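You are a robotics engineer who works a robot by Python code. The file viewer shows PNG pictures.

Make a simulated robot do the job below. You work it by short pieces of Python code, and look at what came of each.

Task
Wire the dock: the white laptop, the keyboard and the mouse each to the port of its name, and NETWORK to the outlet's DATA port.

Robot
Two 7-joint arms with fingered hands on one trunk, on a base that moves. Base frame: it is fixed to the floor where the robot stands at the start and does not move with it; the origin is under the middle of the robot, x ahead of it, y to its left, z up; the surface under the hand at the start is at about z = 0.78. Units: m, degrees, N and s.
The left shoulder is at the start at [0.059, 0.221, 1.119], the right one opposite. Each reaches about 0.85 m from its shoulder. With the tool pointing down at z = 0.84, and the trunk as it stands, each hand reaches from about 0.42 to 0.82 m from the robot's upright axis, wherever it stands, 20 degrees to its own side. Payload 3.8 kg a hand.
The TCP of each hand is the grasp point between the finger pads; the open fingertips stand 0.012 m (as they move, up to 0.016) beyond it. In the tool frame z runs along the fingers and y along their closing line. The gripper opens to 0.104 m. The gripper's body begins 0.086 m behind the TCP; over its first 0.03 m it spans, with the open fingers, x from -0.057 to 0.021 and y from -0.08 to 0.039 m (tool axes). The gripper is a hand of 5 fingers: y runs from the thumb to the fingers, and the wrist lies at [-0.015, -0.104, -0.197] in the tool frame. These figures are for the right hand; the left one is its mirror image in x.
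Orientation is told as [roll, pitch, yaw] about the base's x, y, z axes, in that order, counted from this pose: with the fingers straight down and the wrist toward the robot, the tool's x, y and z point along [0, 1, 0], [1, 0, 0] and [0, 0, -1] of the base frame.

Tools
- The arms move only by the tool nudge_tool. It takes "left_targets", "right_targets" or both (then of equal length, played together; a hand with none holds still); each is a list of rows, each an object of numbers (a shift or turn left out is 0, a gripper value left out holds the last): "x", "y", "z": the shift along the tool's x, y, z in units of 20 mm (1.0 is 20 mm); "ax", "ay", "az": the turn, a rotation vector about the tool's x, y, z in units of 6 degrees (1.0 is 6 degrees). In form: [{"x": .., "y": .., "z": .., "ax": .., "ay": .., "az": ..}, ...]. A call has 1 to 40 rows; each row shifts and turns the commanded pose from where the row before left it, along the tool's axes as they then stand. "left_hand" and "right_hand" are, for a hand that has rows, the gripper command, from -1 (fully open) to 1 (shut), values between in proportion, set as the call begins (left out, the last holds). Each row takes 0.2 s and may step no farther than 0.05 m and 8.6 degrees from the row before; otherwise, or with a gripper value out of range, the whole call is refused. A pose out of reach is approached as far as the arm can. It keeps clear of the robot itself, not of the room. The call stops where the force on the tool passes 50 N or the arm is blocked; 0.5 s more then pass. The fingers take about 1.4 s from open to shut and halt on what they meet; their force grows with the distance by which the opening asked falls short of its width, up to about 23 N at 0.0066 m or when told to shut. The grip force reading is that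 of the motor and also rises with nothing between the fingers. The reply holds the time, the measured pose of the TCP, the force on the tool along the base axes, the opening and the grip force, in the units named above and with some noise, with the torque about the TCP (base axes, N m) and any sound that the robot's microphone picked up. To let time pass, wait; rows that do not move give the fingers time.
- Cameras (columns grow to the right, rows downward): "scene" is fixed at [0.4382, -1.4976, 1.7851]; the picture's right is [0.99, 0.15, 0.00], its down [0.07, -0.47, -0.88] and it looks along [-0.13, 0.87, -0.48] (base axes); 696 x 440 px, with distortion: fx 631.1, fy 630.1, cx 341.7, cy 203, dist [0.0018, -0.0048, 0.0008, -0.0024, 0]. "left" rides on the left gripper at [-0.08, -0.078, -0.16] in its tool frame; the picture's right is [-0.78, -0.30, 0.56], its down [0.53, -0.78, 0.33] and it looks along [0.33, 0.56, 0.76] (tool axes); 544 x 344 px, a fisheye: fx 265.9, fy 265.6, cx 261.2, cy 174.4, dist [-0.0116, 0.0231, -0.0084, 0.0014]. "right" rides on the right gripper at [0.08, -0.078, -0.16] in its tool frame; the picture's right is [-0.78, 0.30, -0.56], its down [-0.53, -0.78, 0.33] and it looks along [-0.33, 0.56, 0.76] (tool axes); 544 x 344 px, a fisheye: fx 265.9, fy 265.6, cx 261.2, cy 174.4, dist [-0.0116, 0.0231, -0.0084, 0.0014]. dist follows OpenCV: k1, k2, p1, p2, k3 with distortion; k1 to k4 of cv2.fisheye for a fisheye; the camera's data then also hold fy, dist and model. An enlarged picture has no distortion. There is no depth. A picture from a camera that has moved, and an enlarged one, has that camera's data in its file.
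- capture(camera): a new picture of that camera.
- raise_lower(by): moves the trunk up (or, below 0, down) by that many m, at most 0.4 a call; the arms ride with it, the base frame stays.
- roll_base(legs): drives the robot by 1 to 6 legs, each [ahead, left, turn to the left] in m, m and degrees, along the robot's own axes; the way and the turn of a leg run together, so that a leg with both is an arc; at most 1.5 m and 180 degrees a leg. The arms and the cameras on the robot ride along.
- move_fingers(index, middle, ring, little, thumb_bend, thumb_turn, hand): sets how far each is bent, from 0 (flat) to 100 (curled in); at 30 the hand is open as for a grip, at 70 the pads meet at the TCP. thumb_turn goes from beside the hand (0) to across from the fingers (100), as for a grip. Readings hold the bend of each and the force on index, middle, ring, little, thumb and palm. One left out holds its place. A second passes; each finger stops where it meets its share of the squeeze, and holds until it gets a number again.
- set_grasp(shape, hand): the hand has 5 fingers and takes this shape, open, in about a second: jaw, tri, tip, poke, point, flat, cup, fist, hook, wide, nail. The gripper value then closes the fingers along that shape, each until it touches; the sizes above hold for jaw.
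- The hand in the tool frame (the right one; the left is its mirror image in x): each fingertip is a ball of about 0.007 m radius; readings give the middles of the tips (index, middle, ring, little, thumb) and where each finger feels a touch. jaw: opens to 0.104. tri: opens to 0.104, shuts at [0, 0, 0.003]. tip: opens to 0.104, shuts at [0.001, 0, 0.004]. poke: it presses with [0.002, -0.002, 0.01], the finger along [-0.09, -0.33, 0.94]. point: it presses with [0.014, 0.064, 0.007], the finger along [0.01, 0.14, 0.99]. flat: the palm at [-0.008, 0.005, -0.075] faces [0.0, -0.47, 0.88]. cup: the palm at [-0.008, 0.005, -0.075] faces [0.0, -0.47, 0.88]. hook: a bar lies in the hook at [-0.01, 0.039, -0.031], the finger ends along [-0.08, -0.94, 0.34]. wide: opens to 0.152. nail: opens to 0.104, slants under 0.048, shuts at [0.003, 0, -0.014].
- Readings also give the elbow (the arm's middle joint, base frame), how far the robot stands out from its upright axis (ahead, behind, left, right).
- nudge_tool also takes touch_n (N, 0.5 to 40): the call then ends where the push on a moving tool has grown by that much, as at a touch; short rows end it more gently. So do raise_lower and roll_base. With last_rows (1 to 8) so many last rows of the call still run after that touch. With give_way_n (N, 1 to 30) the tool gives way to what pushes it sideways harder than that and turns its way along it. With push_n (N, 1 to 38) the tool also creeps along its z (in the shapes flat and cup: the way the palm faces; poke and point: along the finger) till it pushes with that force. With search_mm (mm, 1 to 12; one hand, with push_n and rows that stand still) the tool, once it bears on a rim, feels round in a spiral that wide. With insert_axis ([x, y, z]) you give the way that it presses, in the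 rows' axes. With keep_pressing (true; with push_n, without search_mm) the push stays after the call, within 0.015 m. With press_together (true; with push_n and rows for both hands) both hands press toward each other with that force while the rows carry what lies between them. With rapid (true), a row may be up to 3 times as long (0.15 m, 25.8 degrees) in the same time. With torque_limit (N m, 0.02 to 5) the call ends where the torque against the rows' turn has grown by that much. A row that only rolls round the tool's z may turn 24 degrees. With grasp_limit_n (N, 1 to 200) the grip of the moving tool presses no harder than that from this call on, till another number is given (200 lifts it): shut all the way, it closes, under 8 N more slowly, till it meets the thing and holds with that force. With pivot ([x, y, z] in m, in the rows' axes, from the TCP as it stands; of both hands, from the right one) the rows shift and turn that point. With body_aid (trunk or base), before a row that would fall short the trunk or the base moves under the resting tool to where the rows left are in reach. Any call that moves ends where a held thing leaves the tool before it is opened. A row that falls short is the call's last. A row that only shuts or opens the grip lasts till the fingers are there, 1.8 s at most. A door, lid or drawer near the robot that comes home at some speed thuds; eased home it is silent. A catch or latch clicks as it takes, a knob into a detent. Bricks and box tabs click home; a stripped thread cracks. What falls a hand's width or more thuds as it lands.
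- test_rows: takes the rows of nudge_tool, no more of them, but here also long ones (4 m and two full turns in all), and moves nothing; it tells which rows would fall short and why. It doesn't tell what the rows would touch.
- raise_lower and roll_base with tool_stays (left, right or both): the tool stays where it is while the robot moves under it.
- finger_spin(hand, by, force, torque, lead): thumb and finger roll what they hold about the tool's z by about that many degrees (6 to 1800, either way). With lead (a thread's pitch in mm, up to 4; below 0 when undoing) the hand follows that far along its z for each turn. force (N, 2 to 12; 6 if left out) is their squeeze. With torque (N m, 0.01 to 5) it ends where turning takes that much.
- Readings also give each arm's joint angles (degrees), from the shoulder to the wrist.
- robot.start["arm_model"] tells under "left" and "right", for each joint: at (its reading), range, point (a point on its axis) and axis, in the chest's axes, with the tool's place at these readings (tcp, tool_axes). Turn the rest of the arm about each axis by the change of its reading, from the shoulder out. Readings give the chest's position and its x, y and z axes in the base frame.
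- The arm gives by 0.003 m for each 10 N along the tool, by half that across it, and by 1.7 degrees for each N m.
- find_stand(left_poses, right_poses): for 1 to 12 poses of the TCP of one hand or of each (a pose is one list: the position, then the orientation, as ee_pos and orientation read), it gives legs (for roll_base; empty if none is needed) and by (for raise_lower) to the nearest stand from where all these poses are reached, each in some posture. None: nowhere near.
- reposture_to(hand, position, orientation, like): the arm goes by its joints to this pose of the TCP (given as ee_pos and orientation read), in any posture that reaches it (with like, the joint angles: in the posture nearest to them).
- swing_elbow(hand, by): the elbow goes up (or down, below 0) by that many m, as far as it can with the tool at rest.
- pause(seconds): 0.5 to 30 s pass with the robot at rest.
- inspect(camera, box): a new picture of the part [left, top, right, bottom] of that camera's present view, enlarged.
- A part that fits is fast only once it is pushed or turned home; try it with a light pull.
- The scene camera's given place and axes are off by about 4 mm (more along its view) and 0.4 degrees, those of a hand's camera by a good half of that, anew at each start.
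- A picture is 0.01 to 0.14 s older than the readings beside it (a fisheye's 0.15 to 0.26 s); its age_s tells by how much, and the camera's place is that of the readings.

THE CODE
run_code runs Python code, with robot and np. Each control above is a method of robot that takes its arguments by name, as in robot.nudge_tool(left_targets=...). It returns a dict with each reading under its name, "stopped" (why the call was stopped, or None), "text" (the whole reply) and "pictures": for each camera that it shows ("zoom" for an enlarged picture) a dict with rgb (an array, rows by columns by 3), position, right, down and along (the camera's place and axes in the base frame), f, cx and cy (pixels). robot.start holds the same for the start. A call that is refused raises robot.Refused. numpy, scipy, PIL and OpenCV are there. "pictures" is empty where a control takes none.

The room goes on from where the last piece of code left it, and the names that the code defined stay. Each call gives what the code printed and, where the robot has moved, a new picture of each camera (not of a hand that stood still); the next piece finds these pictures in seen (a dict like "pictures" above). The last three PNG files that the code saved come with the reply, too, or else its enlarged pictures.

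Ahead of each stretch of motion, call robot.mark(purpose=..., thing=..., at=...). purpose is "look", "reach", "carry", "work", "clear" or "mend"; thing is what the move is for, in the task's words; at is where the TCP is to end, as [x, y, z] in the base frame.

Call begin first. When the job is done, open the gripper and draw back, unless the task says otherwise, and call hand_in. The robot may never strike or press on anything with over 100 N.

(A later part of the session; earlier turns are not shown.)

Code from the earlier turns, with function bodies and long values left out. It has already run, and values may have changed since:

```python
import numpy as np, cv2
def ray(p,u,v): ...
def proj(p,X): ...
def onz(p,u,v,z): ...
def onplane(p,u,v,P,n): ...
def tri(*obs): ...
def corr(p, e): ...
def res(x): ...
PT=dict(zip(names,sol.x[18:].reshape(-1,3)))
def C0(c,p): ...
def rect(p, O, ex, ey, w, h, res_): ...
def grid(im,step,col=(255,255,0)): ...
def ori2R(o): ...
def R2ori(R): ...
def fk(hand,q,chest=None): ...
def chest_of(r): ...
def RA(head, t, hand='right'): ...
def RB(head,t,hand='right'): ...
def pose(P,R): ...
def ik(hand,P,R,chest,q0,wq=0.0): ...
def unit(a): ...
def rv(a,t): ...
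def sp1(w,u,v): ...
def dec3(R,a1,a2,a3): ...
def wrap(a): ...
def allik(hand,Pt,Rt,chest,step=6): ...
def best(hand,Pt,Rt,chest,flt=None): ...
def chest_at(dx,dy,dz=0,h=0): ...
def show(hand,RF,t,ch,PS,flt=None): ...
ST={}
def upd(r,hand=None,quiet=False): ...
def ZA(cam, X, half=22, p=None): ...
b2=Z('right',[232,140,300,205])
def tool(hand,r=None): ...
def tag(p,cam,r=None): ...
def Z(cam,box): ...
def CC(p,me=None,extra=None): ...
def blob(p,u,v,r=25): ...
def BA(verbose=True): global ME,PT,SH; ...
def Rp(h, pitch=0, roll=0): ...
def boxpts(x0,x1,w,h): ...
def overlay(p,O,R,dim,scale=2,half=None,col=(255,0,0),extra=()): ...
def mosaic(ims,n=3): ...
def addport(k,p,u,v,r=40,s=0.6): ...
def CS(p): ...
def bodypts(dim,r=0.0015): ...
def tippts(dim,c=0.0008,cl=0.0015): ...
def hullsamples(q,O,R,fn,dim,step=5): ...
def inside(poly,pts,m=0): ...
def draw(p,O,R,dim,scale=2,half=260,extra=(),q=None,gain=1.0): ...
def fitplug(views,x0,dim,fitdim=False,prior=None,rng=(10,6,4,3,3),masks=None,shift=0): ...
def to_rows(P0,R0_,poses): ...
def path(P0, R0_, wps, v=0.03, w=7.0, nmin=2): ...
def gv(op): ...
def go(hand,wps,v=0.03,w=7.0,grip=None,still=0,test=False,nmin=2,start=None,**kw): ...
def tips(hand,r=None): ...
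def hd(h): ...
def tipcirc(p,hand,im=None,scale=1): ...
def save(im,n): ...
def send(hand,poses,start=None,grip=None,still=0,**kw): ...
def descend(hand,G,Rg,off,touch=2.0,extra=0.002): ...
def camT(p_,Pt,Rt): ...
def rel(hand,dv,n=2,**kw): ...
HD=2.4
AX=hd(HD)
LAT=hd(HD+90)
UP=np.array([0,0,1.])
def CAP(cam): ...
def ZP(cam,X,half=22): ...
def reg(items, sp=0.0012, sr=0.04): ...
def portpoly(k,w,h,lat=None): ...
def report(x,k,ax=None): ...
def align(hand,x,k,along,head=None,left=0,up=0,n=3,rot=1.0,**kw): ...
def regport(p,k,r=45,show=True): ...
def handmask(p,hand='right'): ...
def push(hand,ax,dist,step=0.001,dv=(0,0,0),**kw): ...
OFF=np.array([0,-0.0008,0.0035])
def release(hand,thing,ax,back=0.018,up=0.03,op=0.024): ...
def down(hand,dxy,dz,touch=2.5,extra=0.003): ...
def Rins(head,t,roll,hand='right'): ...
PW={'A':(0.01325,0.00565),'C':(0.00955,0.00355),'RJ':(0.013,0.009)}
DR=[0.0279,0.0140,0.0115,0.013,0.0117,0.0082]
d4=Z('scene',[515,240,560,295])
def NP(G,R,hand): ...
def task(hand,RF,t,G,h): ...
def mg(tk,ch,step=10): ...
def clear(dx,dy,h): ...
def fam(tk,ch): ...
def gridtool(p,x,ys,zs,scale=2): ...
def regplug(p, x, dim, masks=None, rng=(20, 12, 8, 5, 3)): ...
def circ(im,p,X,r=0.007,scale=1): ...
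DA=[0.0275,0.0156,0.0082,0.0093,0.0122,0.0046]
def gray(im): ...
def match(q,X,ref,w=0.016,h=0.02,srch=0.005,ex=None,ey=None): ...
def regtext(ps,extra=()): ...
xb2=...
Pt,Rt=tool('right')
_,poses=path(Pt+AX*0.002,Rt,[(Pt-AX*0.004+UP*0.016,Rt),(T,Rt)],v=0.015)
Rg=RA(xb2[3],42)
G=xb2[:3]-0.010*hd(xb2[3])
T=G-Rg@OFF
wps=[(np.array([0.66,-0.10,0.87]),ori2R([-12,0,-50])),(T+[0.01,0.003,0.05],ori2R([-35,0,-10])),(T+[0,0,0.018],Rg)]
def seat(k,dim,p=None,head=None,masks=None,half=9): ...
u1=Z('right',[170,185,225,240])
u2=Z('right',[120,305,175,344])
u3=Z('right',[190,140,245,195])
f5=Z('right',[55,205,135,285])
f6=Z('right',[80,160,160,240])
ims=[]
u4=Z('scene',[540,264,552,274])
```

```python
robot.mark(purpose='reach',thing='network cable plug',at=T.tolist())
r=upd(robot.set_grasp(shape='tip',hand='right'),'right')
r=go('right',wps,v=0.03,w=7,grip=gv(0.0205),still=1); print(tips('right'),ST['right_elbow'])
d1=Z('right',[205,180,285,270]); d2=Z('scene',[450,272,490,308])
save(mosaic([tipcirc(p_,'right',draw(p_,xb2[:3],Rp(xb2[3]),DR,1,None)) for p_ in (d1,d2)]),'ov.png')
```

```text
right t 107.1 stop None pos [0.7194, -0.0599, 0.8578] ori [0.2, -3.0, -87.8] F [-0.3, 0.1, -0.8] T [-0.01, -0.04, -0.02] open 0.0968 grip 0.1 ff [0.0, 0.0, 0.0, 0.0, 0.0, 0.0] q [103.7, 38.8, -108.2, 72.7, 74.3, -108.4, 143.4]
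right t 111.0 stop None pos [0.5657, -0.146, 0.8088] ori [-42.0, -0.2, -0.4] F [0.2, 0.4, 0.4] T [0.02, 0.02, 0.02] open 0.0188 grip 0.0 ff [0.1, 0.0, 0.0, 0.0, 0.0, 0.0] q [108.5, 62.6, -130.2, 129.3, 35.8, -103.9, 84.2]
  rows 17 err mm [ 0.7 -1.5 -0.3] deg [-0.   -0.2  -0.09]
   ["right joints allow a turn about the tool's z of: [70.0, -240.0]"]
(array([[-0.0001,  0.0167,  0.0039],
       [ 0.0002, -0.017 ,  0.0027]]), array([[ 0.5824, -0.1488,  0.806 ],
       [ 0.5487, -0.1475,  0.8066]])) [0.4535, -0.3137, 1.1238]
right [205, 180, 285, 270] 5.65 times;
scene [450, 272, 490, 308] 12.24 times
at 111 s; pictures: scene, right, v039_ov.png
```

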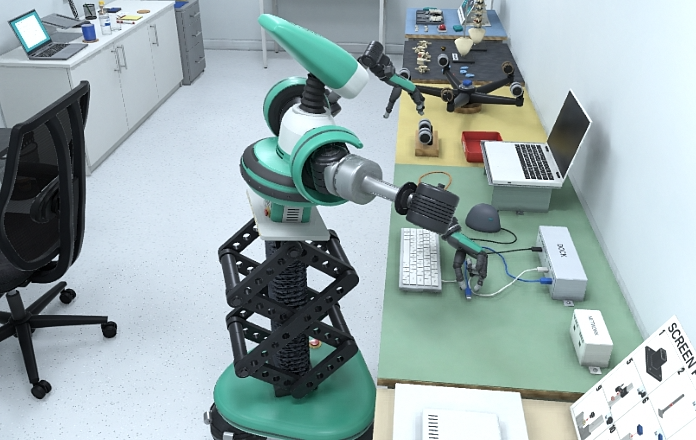

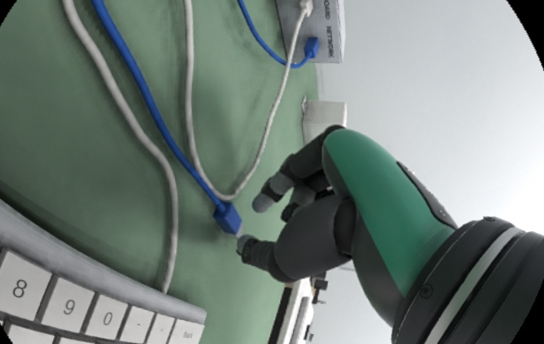

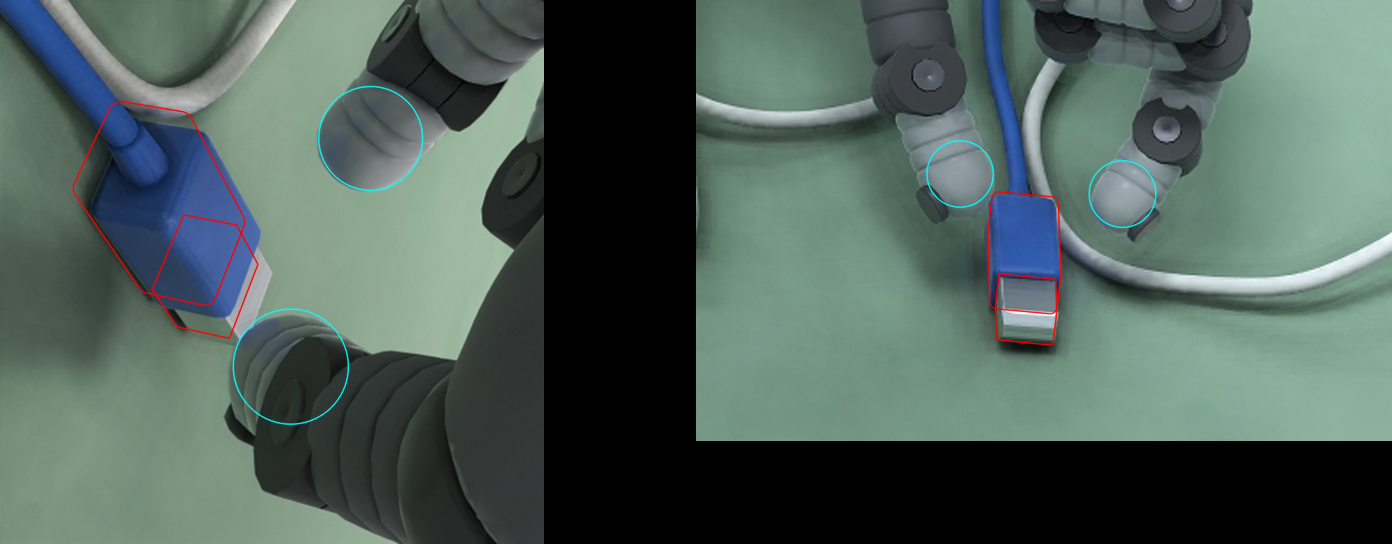

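```python
xq=np.r_[xb2[:3],xb2[3],0,0]
mk=[[(225,305),(400,305),(400,544),(225,544)]]
SH[d1['shot']]=np.zeros(6)
y=fitplug([d1],np.r_[xq[:3]+[-0.0015,0,0.002],xq[3:]],DR,False,masks=[mk],rng=(20,12,8,5,3),prior=[.003,.003,.003,.3,.3,.3]); SH[d1['shot']][:3]=xq[:3]-y[:3]; print(SH[d1['shot']][:3]*1000)
Rh=Rp(xq[3])
for nm,a_,b_ in (('index',(370,138),(426,195)),('thumb',(288,367),(259,177))):
    X,e=tri((CS(d1),*a_),(CS(d2),*b_)); print(nm,(Rh.T@(X-xq[:3])*1000).round(1),e)
# white cable: scene points, matched to the hand view
cl=np.array([(95,60),(125,88),(165,102),(200,92),(235,68),(262,35),(282,5)],float); cl=np.array([np.interp(np.linspace(0,6,120),np.arange(7),cl[:,k]) for k in (0,1)]).T
for u,v in [(366,232),(385,255),(415,272),(460,282),(520,286)]:
    b_=min((tri((CS(d2),u,v),(CS(d1),*c)) for c in cl),key=lambda t:t[1][0]); print((Rh.T@(b_[0]-xq[:3])*1000).round(1),b_[1])
```

```text
fit [ 0.5636 -0.1585  0.7865] [-88.7  -0.5  -0.1] [27.9 14.  11.5 13.  11.7  8.2] med px 0.25 n 125 shift [[-0.0, -0.0]]
[ 0.5966  1.6954 -2.1833]
index [-10.3  18.5  19.7] [0.0, 0.0]
thumb [-11.3 -15.7  19.9] [0.5, 0.5]
[-34.6   9.3  -9.1] [0.0, 0.0]
[-21.3  12.7  -4.8] [0.0, 0.0]
[-15.2  18.7  -4.1] [0.1, 0.1]
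[-10.9  27.8  -2.4] [0.0, 0.0]
[-8.8 39.6 -0.8] [0.5, 0.5]
at 111 s; pictures: none, as the robot has not moved
```

```python
r=down('right',[-0.0016,-0.0012],0.0168,touch=2.0,extra=0.0005); print(tips('right'))
r=send('right',[],grip=1.0,still=3,grasp_limit_n=12); print(tips('right'))
d1=Z('right',[205,180,285,270]); d2=Z('scene',[455,278,485,306])
```

```text
right t 113.0 stop None pos [0.5631, -0.1461, 0.7912] ori [-42.0, -0.2, 0.0] F [-0.3, -0.1, 1.5] T [0.0, -0.01, -0.01] open 0.0189 grip 0.1 ff [0.7, 0.1, 0.0, 0.0, 0.2, 0.0] q [106.0, 61.5, -130.9, 127.9, 34.0, -102.7, 85.8]
  rows 9 err mm [-1.   1.1  0. ] deg [ 0.  -0.   0.4]
   ['right_touch: [[0.0034, 0.0191, 0.0129], -, -, -, -]']
(array([[-0.0001,  0.0167,  0.0039],
       [ 0.0002, -0.017 ,  0.0027]]), array([[ 0.5798, -0.1488,  0.7884],
       [ 0.5461, -0.1478,  0.789 ]]))
right t 114.1 stop None pos [0.5633, -0.1461, 0.7915] ori [-42.0, -0.2, 0.0] F [0.7, -1.2, 4.0] T [0.0, -0.07, -0.02] open 0.0111 grip 5.9 ff [12.7, 0.1, 0.0, 0.0, 9.3, 0.0] q [106.0, 61.5, -130.9, 127.9, 34.0, -102.7, 85.8]
   ['right_mean force: [0.36, -0.14, 1.96]', 'right_touch: [[0.0026, 0.0072, 0.006], -, -, -, [-0.0003, -0.0079, 0.0025]]']
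(array([[ 0.0011,  0.0103,  0.0046],
       [-0.0003, -0.0129,  0.0024]]), array([[ 0.5736, -0.1484,  0.7874],
       [ 0.5504, -0.1479,  0.7899]]))
right [205, 180, 285, 270] 5.65 times;
scene [455, 278, 485, 306] 14.75 times
at 114 s; pictures: scene, right, 243_zoom.png, 244_zoom.png
```

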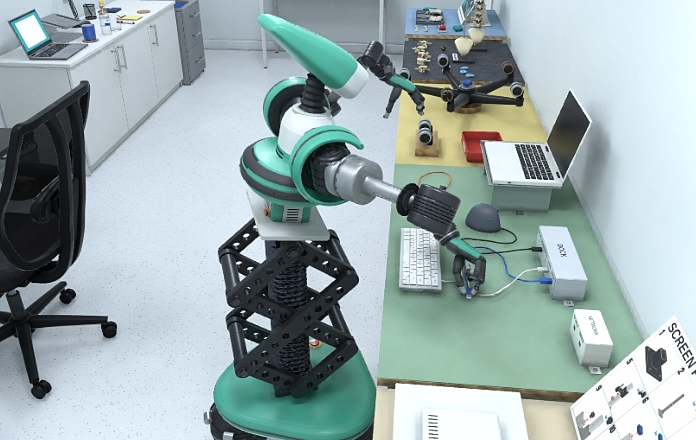

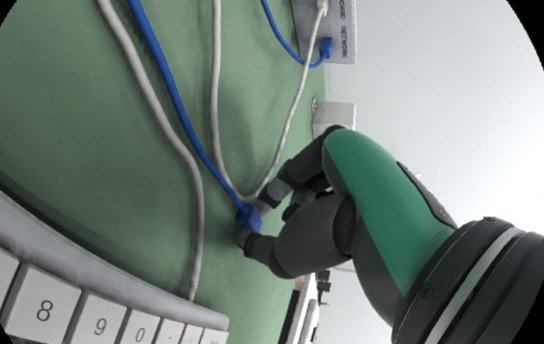

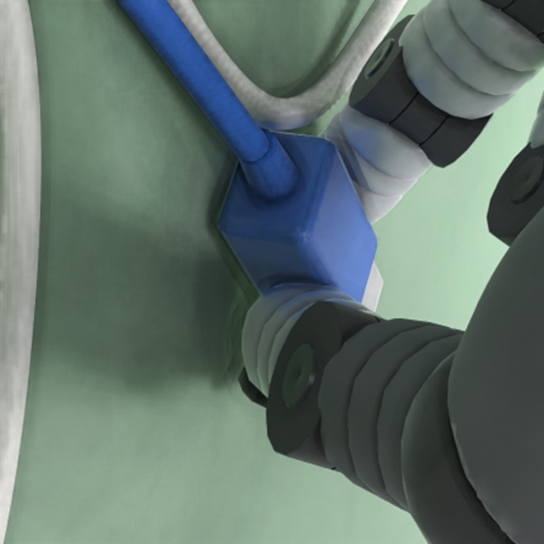

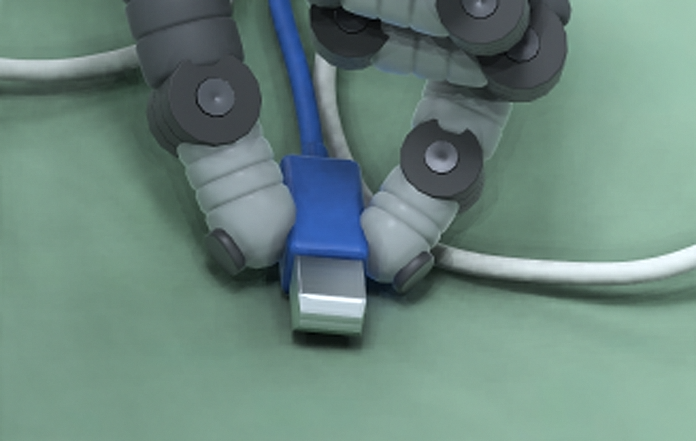

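```python
Pt,Rt=tool('right'); Ri=Rins(HD,42,3.5)
TD=PT['DATA']-AX*(0.0095+0.013+0.013)+UP*0.003-Ri@[0,-0.001,0.004]
wps=[(Pt+[0,-0.002,0.02],Rt),(np.array([0.60,-0.21,0.835]),RA(-65,42)),(np.array([0.69,-0.295,0.83]),Rins(-25,42,2)),(TD,Ri)]
go('right',wps,v=0.02,test=True)
robot.mark(purpose='carry',thing='network cable plug',at=TD.tolist())
r=go('right',wps[:3],v=0.018,w=6,still=2); print(tips('right'),ST['right_elbow'])
g4=Z('scene',[440,195,600,350]); l4=Z('left',[420,0,544,150])
```

```text
18 every row is in reach
right fingertips at the last pose, as now bent (base frame): [[0.767, -0.333, 0.819], [0.738, -0.352, 0.865], [0.745, -0.356, 0.883], [0.749, -0.358, 0.894], [0.767, -0.357, 0.82]]
right t 117.7 stop None pos [0.6911, -0.295, 0.8293] ori [-41.8, -1.7, 64.9] F [-0.3, 0.4, -0.9] T [0.04, 0.02, 0.01] open 0.0092 grip 5.6 ff [5.5, 0.0, 0.1, 0.1, 5.2, 0.1] q [59.5, 109.4, -84.1, 110.0, 48.7, -0.7, -11.5]
  rows 17 err mm [ 1.1  0.  -0.7] deg [-0.19  0.31 -0.09]
   ["right joints allow a turn about the tool's z of: [0.0, 0.0]", 'right_touch: [[0.0009, 0.0076, 0.0037], -, -, -, [0.0005, -0.0067, 0.0027]]']
(array([[ 0.0008,  0.0112,  0.0038],
       [ 0.0013, -0.0133,  0.0037]]), array([[ 0.6976, -0.2856,  0.8263],
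       [ 0.6869, -0.3076,  0.8253]])) [0.2795, -0.4297, 1.1695]
scene [440, 195, 600, 350] 2.83 times;
left [420, 0, 544, 150] 1.00 times;
at 119 s; pictures: scene, right, 248_zoom.png, 249_zoom.png
```

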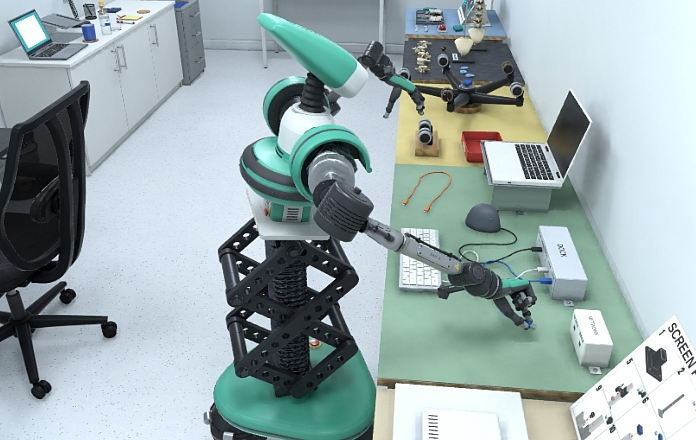

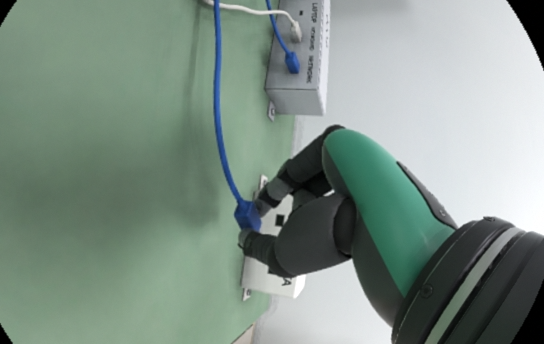

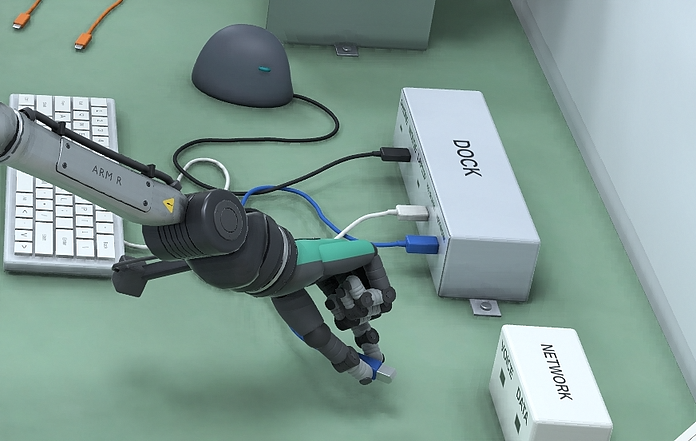

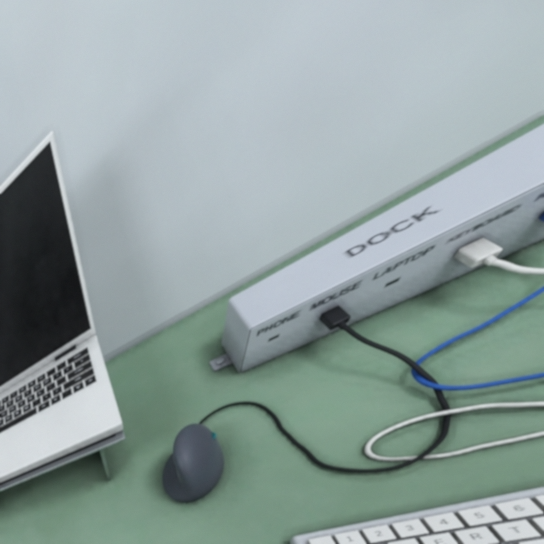

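```python
o1=Z('right',[228,165,312,250]); o2=Z('right',[228,235,312,310])
r=go('right',[(TD+[-0.03,0.012,0.004],Rins(-8,42,3)),(TD,Ri)],v=0.012,w=4,still=2); print(tips('right'),ST['right_elbow'])
f1=ZP('scene',PT['DATA']-0.015*AX,13); f2=Z('right',[218,193,298,273]); f3=Z('right',[235,140,315,215]); f4=Z('right',[200,245,300,340]); g4=Z('scene',[440,195,600,350])
save(mosaic([f1['rgb'],f2['rgb']]),'a.png'); save(mosaic([f3['rgb'],f4['rgb'],o1['rgb'],o2['rgb']],2),'b.png'); save(g4['rgb'],'c.png')
```

```text
right [228, 165, 312, 250] 6.15 times;
right [228, 235, 312, 310] 5.83 times;
right t 126.7 stop None pos [0.7641, -0.3438, 0.8226] ori [-42.1, -3.7, 92.3] F [-0.3, -0.2, -0.3] T [0.03, 0.01, -0.04] open 0.0083 grip 5.7 ff [5.3, 0.0, 0.0, 0.0, 5.2, 0.0] q [-2.2, 90.2, -16.4, 63.3, -9.9, 50.7, 29.9]
  rows 12 err mm [-1.5  0.1 -0.6] deg [ 0.2  -0.09 -0.11]
   ["right joints allow a turn about the tool's z of: [0.0, -190.0]", 'right_touch: [[0.0016, 0.0078, 0.0042], -, -, -, [0.0002, -0.007, 0.0042]]']
(array([[ 0.0008,  0.0112,  0.0038],
       [ 0.0002, -0.0128,  0.0037]]), array([[ 0.7656, -0.3323,  0.82  ],
       [ 0.7669, -0.3563,  0.8189]])) [0.3492, -0.4063, 1.1048]
scene [559, 330, 585, 356] 14.75 times
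right [218, 193, 298, 273] 6.32 times;
right [235, 140, 315, 215] 6.66 times;
right [200, 245, 300, 340] 4.41 times;
scene [440, 195, 600, 350] 2.83 times;
at 127 s; pictures: scene, right, v040_a.png, v041_b.png, v042_c.png
```

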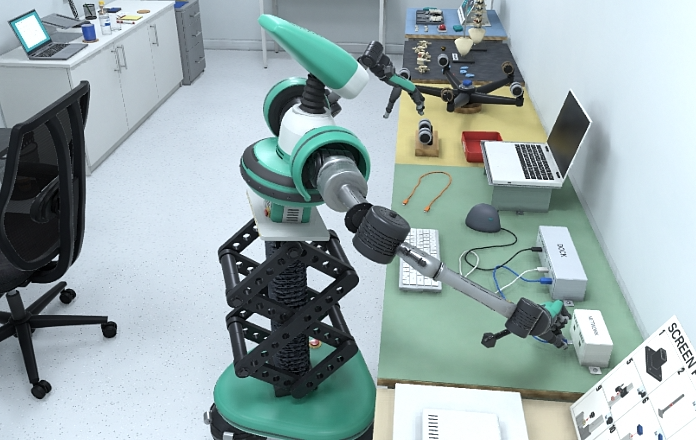

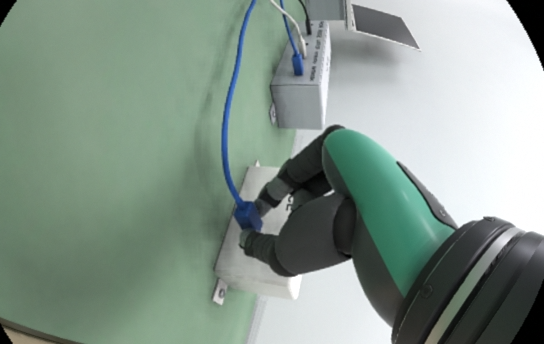

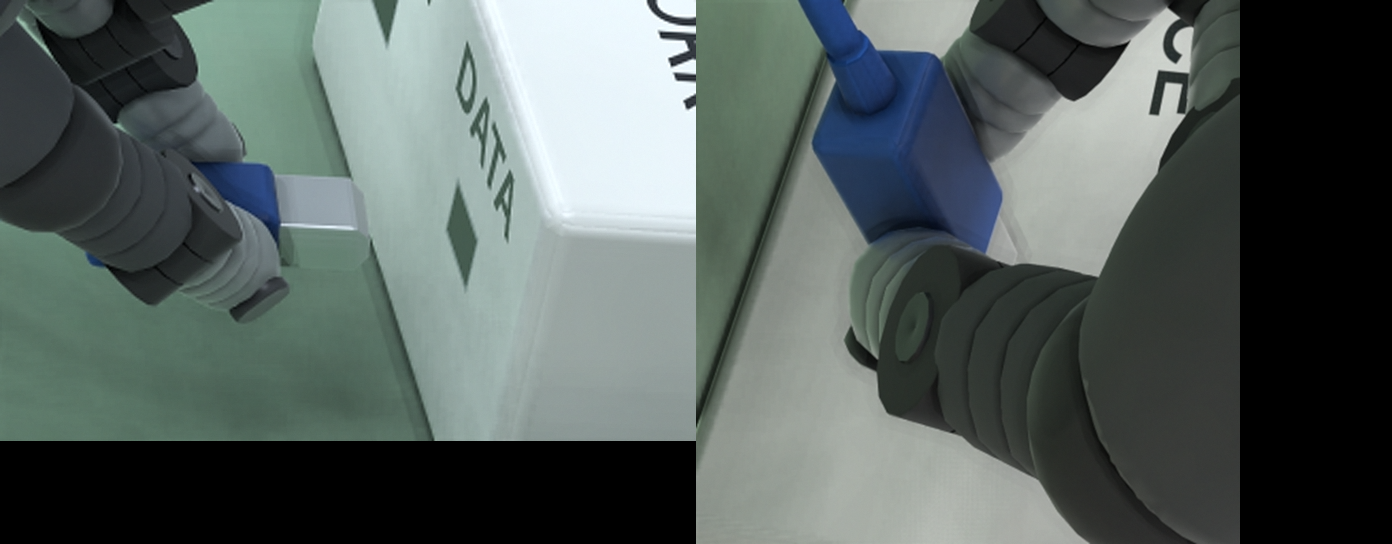

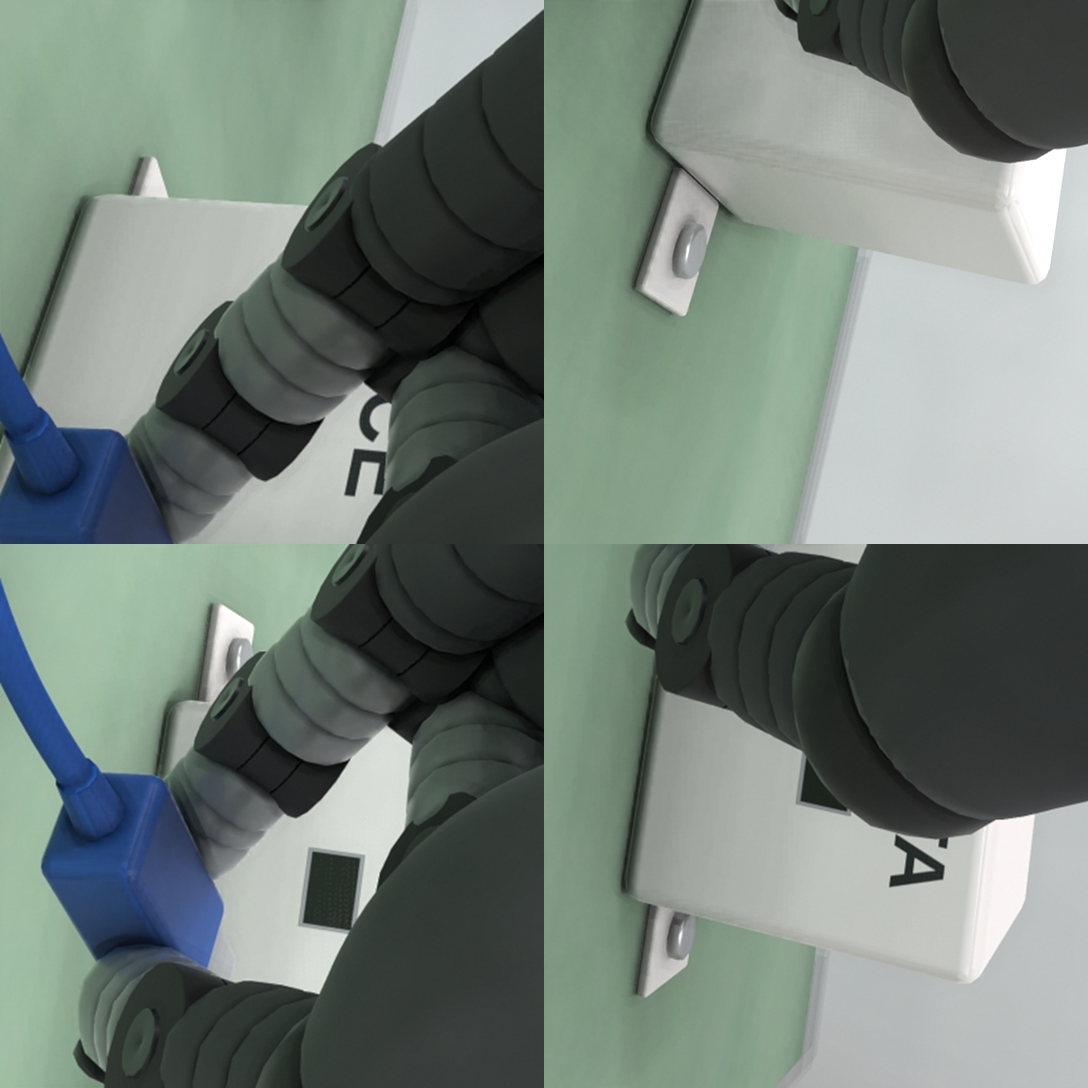

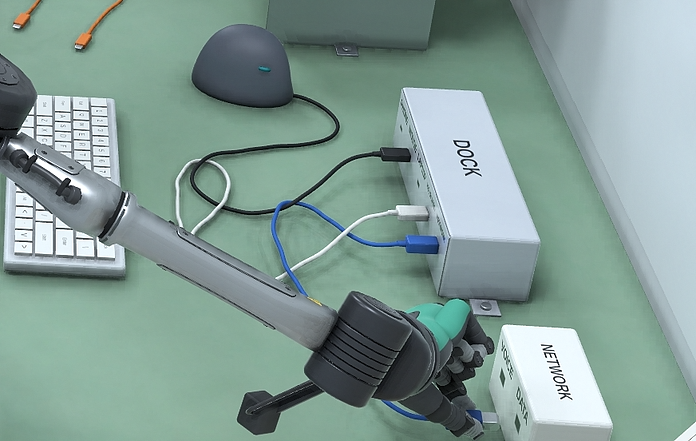

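```python
print('DATA scene',blob(f1,462,235,60),proj(CC(f1),PT['DATA']))
for k,g in (('VOICE',(253,306)),('DATA',(405,405))): print(k,blob(b2,*g,34),proj(CS(b2),PT[k]))
XE=onplane(CS(b2),334,313,PT['VOICE'],AX); print(XE-PT['VOICE'])
save(mosaic([grid(rect(q,XE,-LAT,UP,0.04,0.025,0.0001),50) for q in (CS(b2),CC(f2))]),'E.png')
```

```text
DATA scene (np.float64(461.4309469484647), np.float64(234.98955112040616)) [[460.3159 234.6938]]
VOICE (np.float64(252.98131613483037), np.float64(306.70678741149004)) [[252.9939 306.6858]]
DATA (np.float64(404.55240235111194), np.float64(404.57514488315115)) [[404.6553 404.632 ]]
[ 0.0006 -0.0151  0.0183]
at 127 s; pictures: v043_E.png
```

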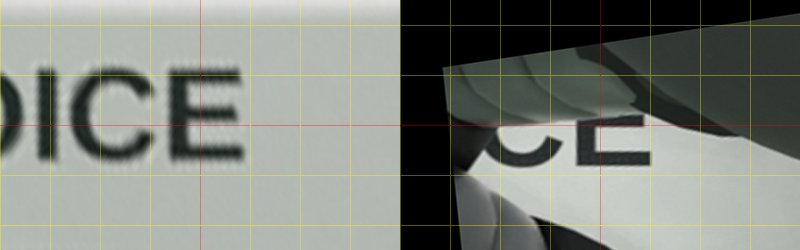

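```python
def rp(O,ex,ey,u,v,W,H,res_): return O+ex*(u-W/2)*res_+ey*(H/2-v)*res_
its=[]
for a_,b_ in (((243,160),(251,165.3)),((169,160),(176,165.3))):
    its.append((f2,rp(XE,-LAT,UP,*a_,400,250,1e-4),*proj(CC(f2),rp(XE,-LAT,UP,*b_,400,250,1e-4))[0]))
reg(its)
ms=[[(0,0),(190,0),(195,160),(235,205),(285,240),(292,300),(240,340),(0,340)]]
mk=[[(250,30),(380,30),(380,175),(296,170),(250,75)],[(160,250),(205,222),(260,238),(305,260),(544,260),(544,544),(100,544)]]
O=tips('right')[1].mean(0)+0.009*AX-0.003*UP
x1=fitplug([f1,f2],np.r_[O,2.4,0,0],DR,False,masks=[ms,mk],rng=(25,15,10,6,4,3)); report(x1,'DATA')
ex=[portpoly('DATA',*PW['RJ'])]
save(mosaic([draw(p_,x1[:3],Rp(*x1[3:6]),DR,2,390,ex,gain=1.3) for p_ in (f1,f2)]),'ov.png')
```

```text
reg [-0.11  0.69  0.54] [ 0. -0.  0.] [ 0.1 -0.5 -0.1  0.4]
fit [ 0.7762 -0.344   0.8177] [-5.6  7.1 -0.1] [27.9 14.  11.5 13.  11.7  8.2] med px 0.77 n 147 shift [[0.0, 0.0], [0.0, -0.0]]
tip rel port: along -14.8 left -1.6 up 2.1 | heading -8.0 pitch 7.1 roll -0.1
at 127 s; pictures: v044_ov.png
```

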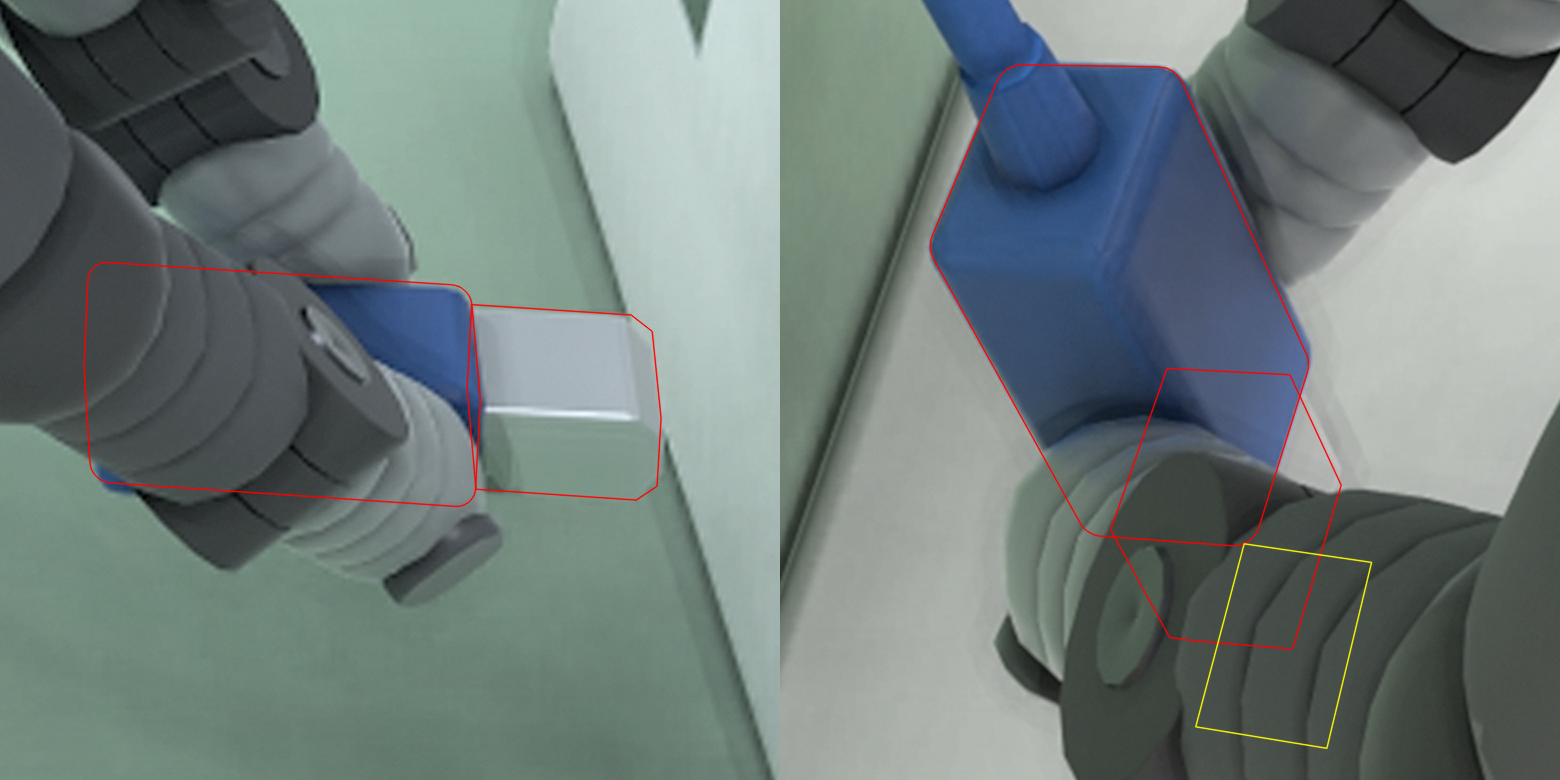

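```python
ms=[[(0,0),(190,0),(195,160),(235,205),(285,240),(292,300),(240,340),(108,340),(108,262),(85,245),(0,245)]]
x1=fitplug([f1,f2],x1[:6],DR,False,masks=[ms,mk],rng=(8,6,4,3),prior=[.003,.003,.003,20,20,20]); report(x1,'DATA')
xg=align('right',x1,'DATA',-0.003,rot=0.9,grip=1.0,grasp_limit_n=14); print(xg)
f1=Z('scene',[559,330,585,356]); f2=Z('right',[218,193,298,273]); f3=Z('right',[235,140,315,215])
save(mosaic([f1['rgb'],f2['rgb']]),'a.png'); save(mosaic([grid(rect(q,XE,-LAT,UP,0.04,0.025,0.0001),50) for q in (CS(b2),CC(f2),CC(f3))]),'E.png')
```

```text
fit [ 0.7762 -0.344   0.8177] [-5.5  7.1 -0.2] [27.9 14.  11.5 13.  11.7  8.2] med px 0.75 n 155 shift [[0.0, 0.0], [0.0, -0.0]]
tip rel port: along -14.8 left -1.5 up 2.1 | heading -7.9 pitch 7.1 roll -0.2
right t 128.4 stop None pos [0.7762, -0.3448, 0.8237] ori [-35.8, -4.6, 98.8] F [-0.6, 0.0, 0.3] T [0.04, -0.01, 0.04] open 0.0094 grip 6.2 ff [6.2, 0.1, 0.1, 0.0, 6.0, 0.0] q [37.8, 71.6, -23.9, 42.1, -50.5, 75.1, 43.6]
  rows 7 err mm [-0.2  0.1  0.5] deg [-0.1  -0.05 -0.14]
   ['right_mean force: [-0.23, -0.09, -0.03]', 'right_touch: [[0.0012, 0.0076, 0.0045], -, -, -, [-0.0004, -0.0074, 0.0033]]']
[ 0.7878 -0.3436  0.817   1.6122  0.7075 -0.0667]
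scene [559, 330, 585, 356] 14.75 times
right [218, 193, 298, 273] 6.32 times;
right [235, 140, 315, 215] 6.66 times;
at 129 s; pictures: scene, right, v045_a.png, v046_E.png
```

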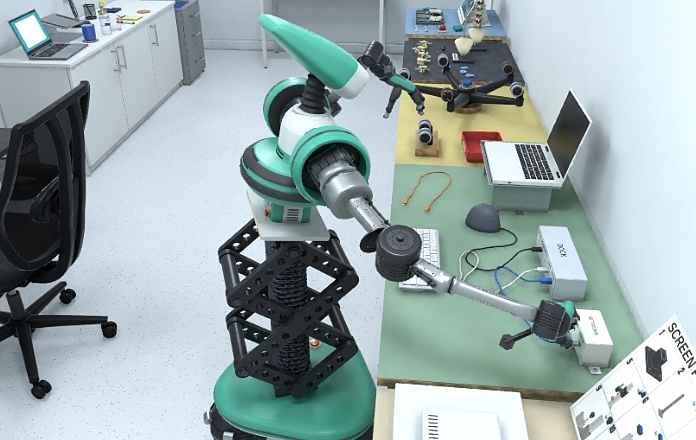

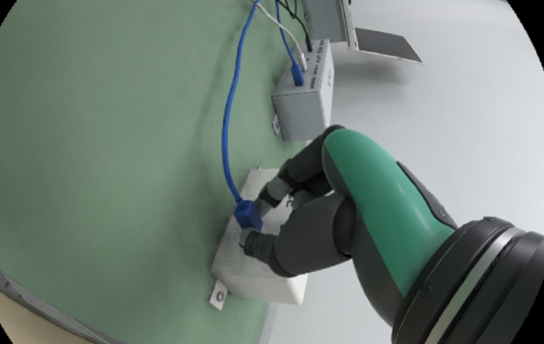

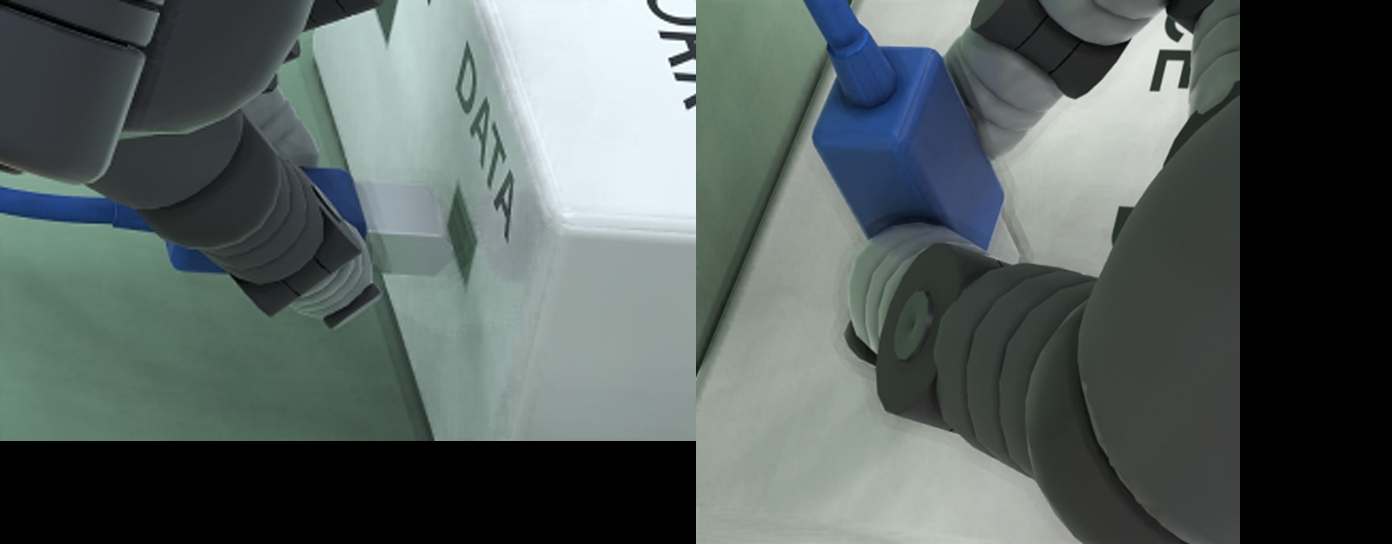

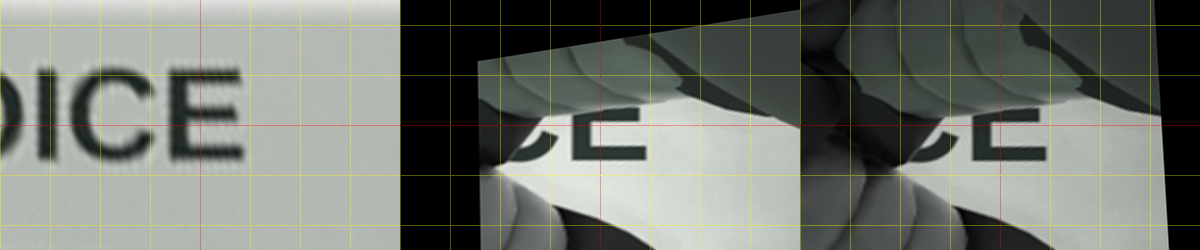

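```python
its=[]
for a_,b_ in (((243,160),(246.5,160.3)),((169,160),(171.5,160.3))):
    its.append((f2,rp(XE,-LAT,UP,*a_,400,250,1e-4),*proj(CC(f2),rp(XE,-LAT,UP,*b_,400,250,1e-4))[0]))
reg(its)
ms=[[(0,0),(330,0),(305,165),(345,215),(375,245),(385,300),(330,340),(235,300),(222,265),(170,238),(0,238)],[(440,170),(500,170),(500,300),(440,300)]]
x1=fitplug([f1,f2],xg,DR,False,masks=[ms,mk],rng=(10,6,4,3),prior=[.003,.003,.003,20,20,20]); report(x1,'DATA')
save(mosaic([draw(p_,x1[:3],Rp(*x1[3:6]),DR,2,390,ex,gain=1.0) for p_ in (f1,f2)]),'ov.png')
```

```text
reg [-0.03  0.29  0.03] [ 0. -0.  0.] [ 0.1 -0.4 -0.1  0.4]
fit [ 0.788  -0.3438  0.8179] [0.3 1.6 0.1] [27.9 14.  11.5 13.  11.7  8.2] med px 0.69 n 142 shift [[0.0, 0.0], [0.0, -0.0]]
tip rel port: along -2.8 left -0.5 up 1.1 | heading -2.1 pitch 1.6 roll 0.1
at 129 s; pictures: v047_ov.png
```

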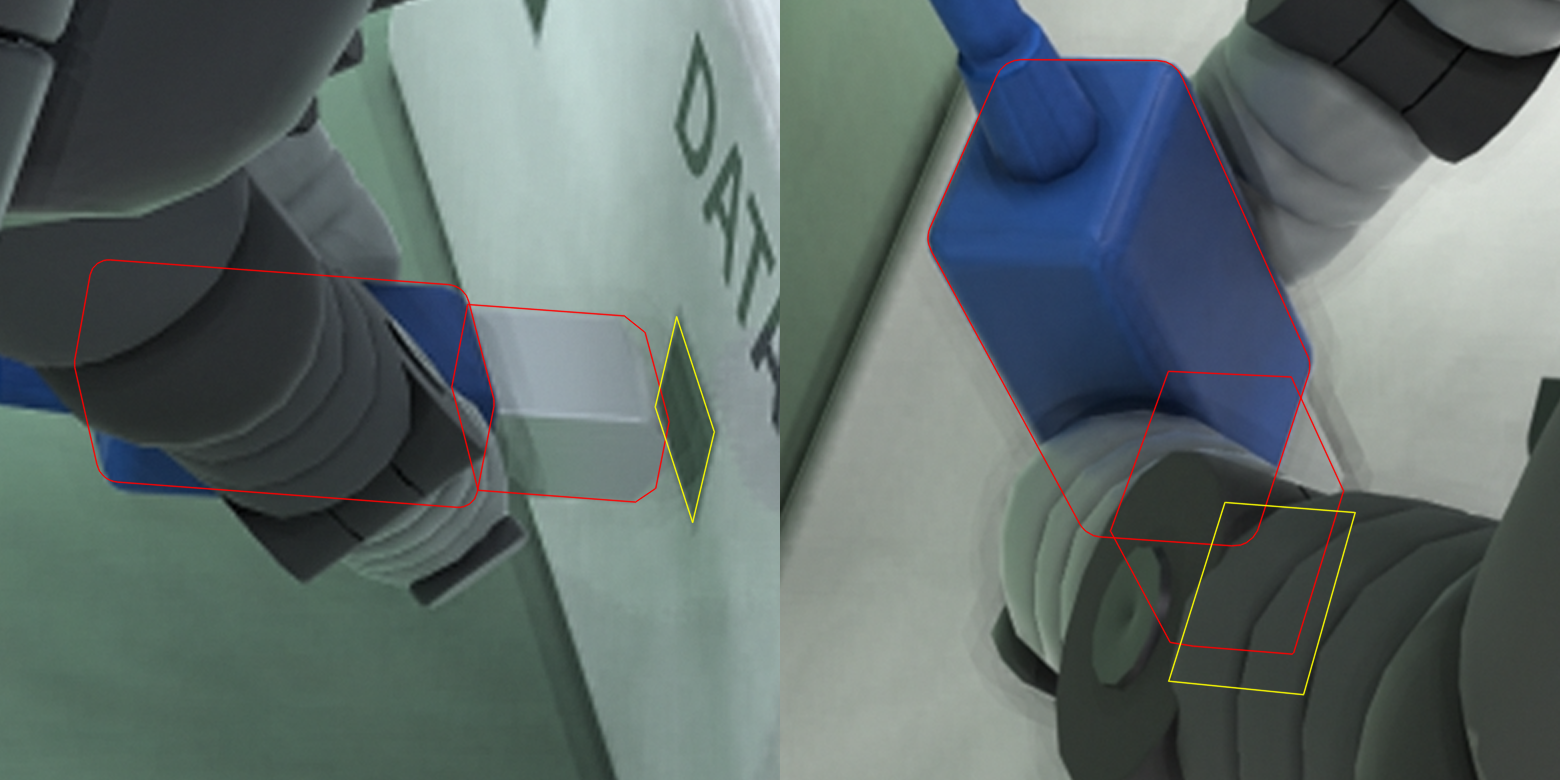

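```python
robot.mark(purpose='work',thing='network cable plug',at=(tool('right')[0]+AX*0.016).tolist())
Pt,Rt=tool('right'); c=x1[:3]+AX*0.013; D=rv(UP,np.radians(1.2))@rv(LAT,np.radians(1.2)); P1=c+D@(Pt-c)+LAT*0.0004-UP*0.0009
poses=[(P1+AX*s,D@Rt) for s in [0,0.0005]+list(np.arange(0.002,0.0245,0.0014))]
r=send('right',poses,touch_n=12,still=2); print((tool('right')[0]-Pt)@AX)
f1=Z('scene',[559,330,585,356]); f2=Z('right',[218,193,298,273])
```

```text
right t 132.7 stop stopped in row 17 (right hand): the force on the tool changed by as much as was asked; the commanded pose now lies on the row's line, as far along as the tool got pos [0.7938, -0.3461, 0.8235] ori [-34.3, -4.8, 100.2] F [-4.0, 0.1, 1.5] T [0.02, 0.02, -0.04] open 0.009 grip 13.5 ff [14.1, 0.0, 0.0, 0.0, 15.4, 0.0] q [61.0, 61.9, -29.9, 20.8, -66.0, 85.3, 38.8]
  rows 21 err mm [-6.9 -2.2  0.2] deg [0.01 0.31 0.32]
   ["stopped in row 17 (right hand): the force on the tool changed by as much as was asked; the commanded pose now lies on the row's line, as far along as the tool got", 'right_touch: [[0.0025, 0.0084, 0.0046], -, -, -, [-0.0004, -0.0054, 0.0027]]']
0.017530123459891897
scene [559, 330, 585, 356] 14.75 times
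right [218, 193, 298, 273] 6.32 times;
at 133 s; pictures: scene, right, 267_zoom.png, 268_zoom.png
```

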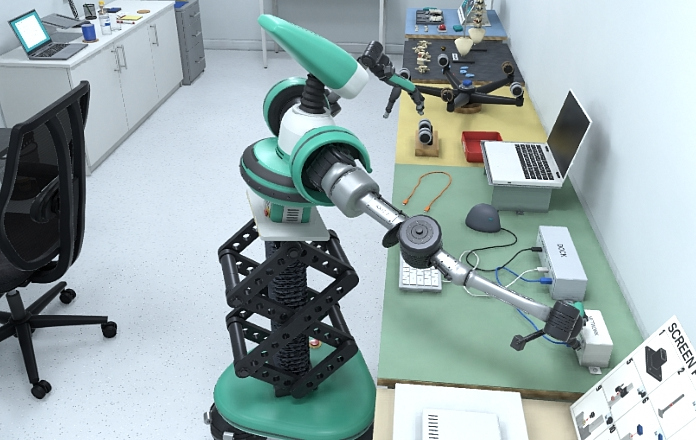

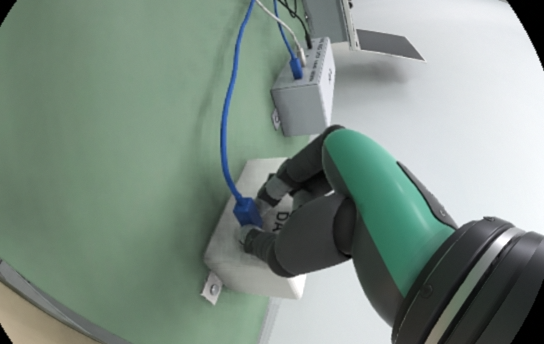

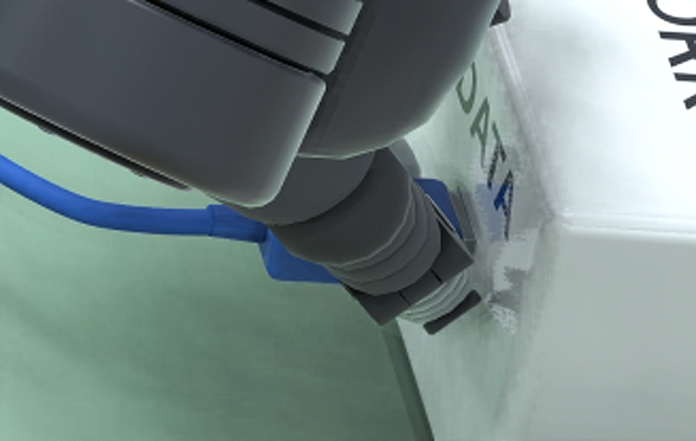

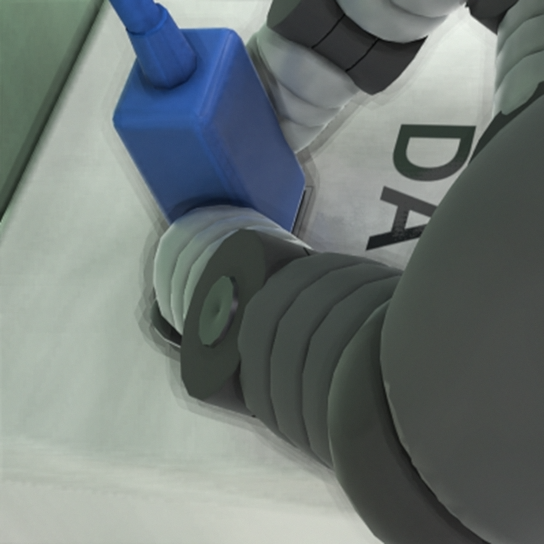

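```python
Pt,Rt=tool('right'); robot.mark(purpose='work',thing='network cable plug',at=(Pt-AX*0.012).tolist())
G=PT['DATA']-AX*0.0195+UP*0.001; Rn=Rins(HD+2,38,3.5); T=G-Rn@OFF; print(T,Pt,tips('right')[1].mean(0),G)
# keep height and side where the readings have them now
mid=tips('right')[1].mean(0); G2=mid-AX*0.0135-UP*0.0012; f_=tips('right')[0].mean(0); T=G2-Rn@f_
_,poses=path(Pt-AX*0.002,Rt,[(T,Rn)],v=0.005,w=2.5)
r=send('right',[(Pt-AX*0.001,Rt),(Pt-AX*0.002,Rt),(Pt-AX*0.002,Rt)]+poses,grip=gv(0.021),still=1); print(tips('right'))
f1=Z('scene',[559,330,585,356]); f2=Z('right',[218,193,298,273])
```

```text
[ 0.7821 -0.3434  0.8209] [ 0.7938 -0.3461  0.8235] [ 0.7948 -0.3443  0.8199] [ 0.7843 -0.3439  0.8181]
right t 136.1 stop None pos [0.7795, -0.3456, 0.822] ori [-38.5, -3.5, 94.5] F [0.2, -0.1, 0.4] T [-0.01, 0.02, 0.0] open 0.0215 grip 0.0 ff [0.0, 0.0, 0.0, 0.0, 0.1, 0.0] q [23.3, 75.5, -16.9, 51.7, -44.1, 64.5, 44.8]
  rows 9 err mm [-0.4  0.9 -0.2] deg [ 0.04 -0.5   0.07]
(array([[-0.0001,  0.0178,  0.0035],
       [ 0.0003, -0.0192,  0.0025]]), array([[ 0.7803, -0.3275,  0.8204],
       [ 0.7823, -0.3645,  0.8187]]))
scene [559, 330, 585, 356] 14.75 times
right [218, 193, 298, 273] 6.32 times;
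at 136 s; pictures: scene, right, 271_zoom.png, 272_zoom.png
```

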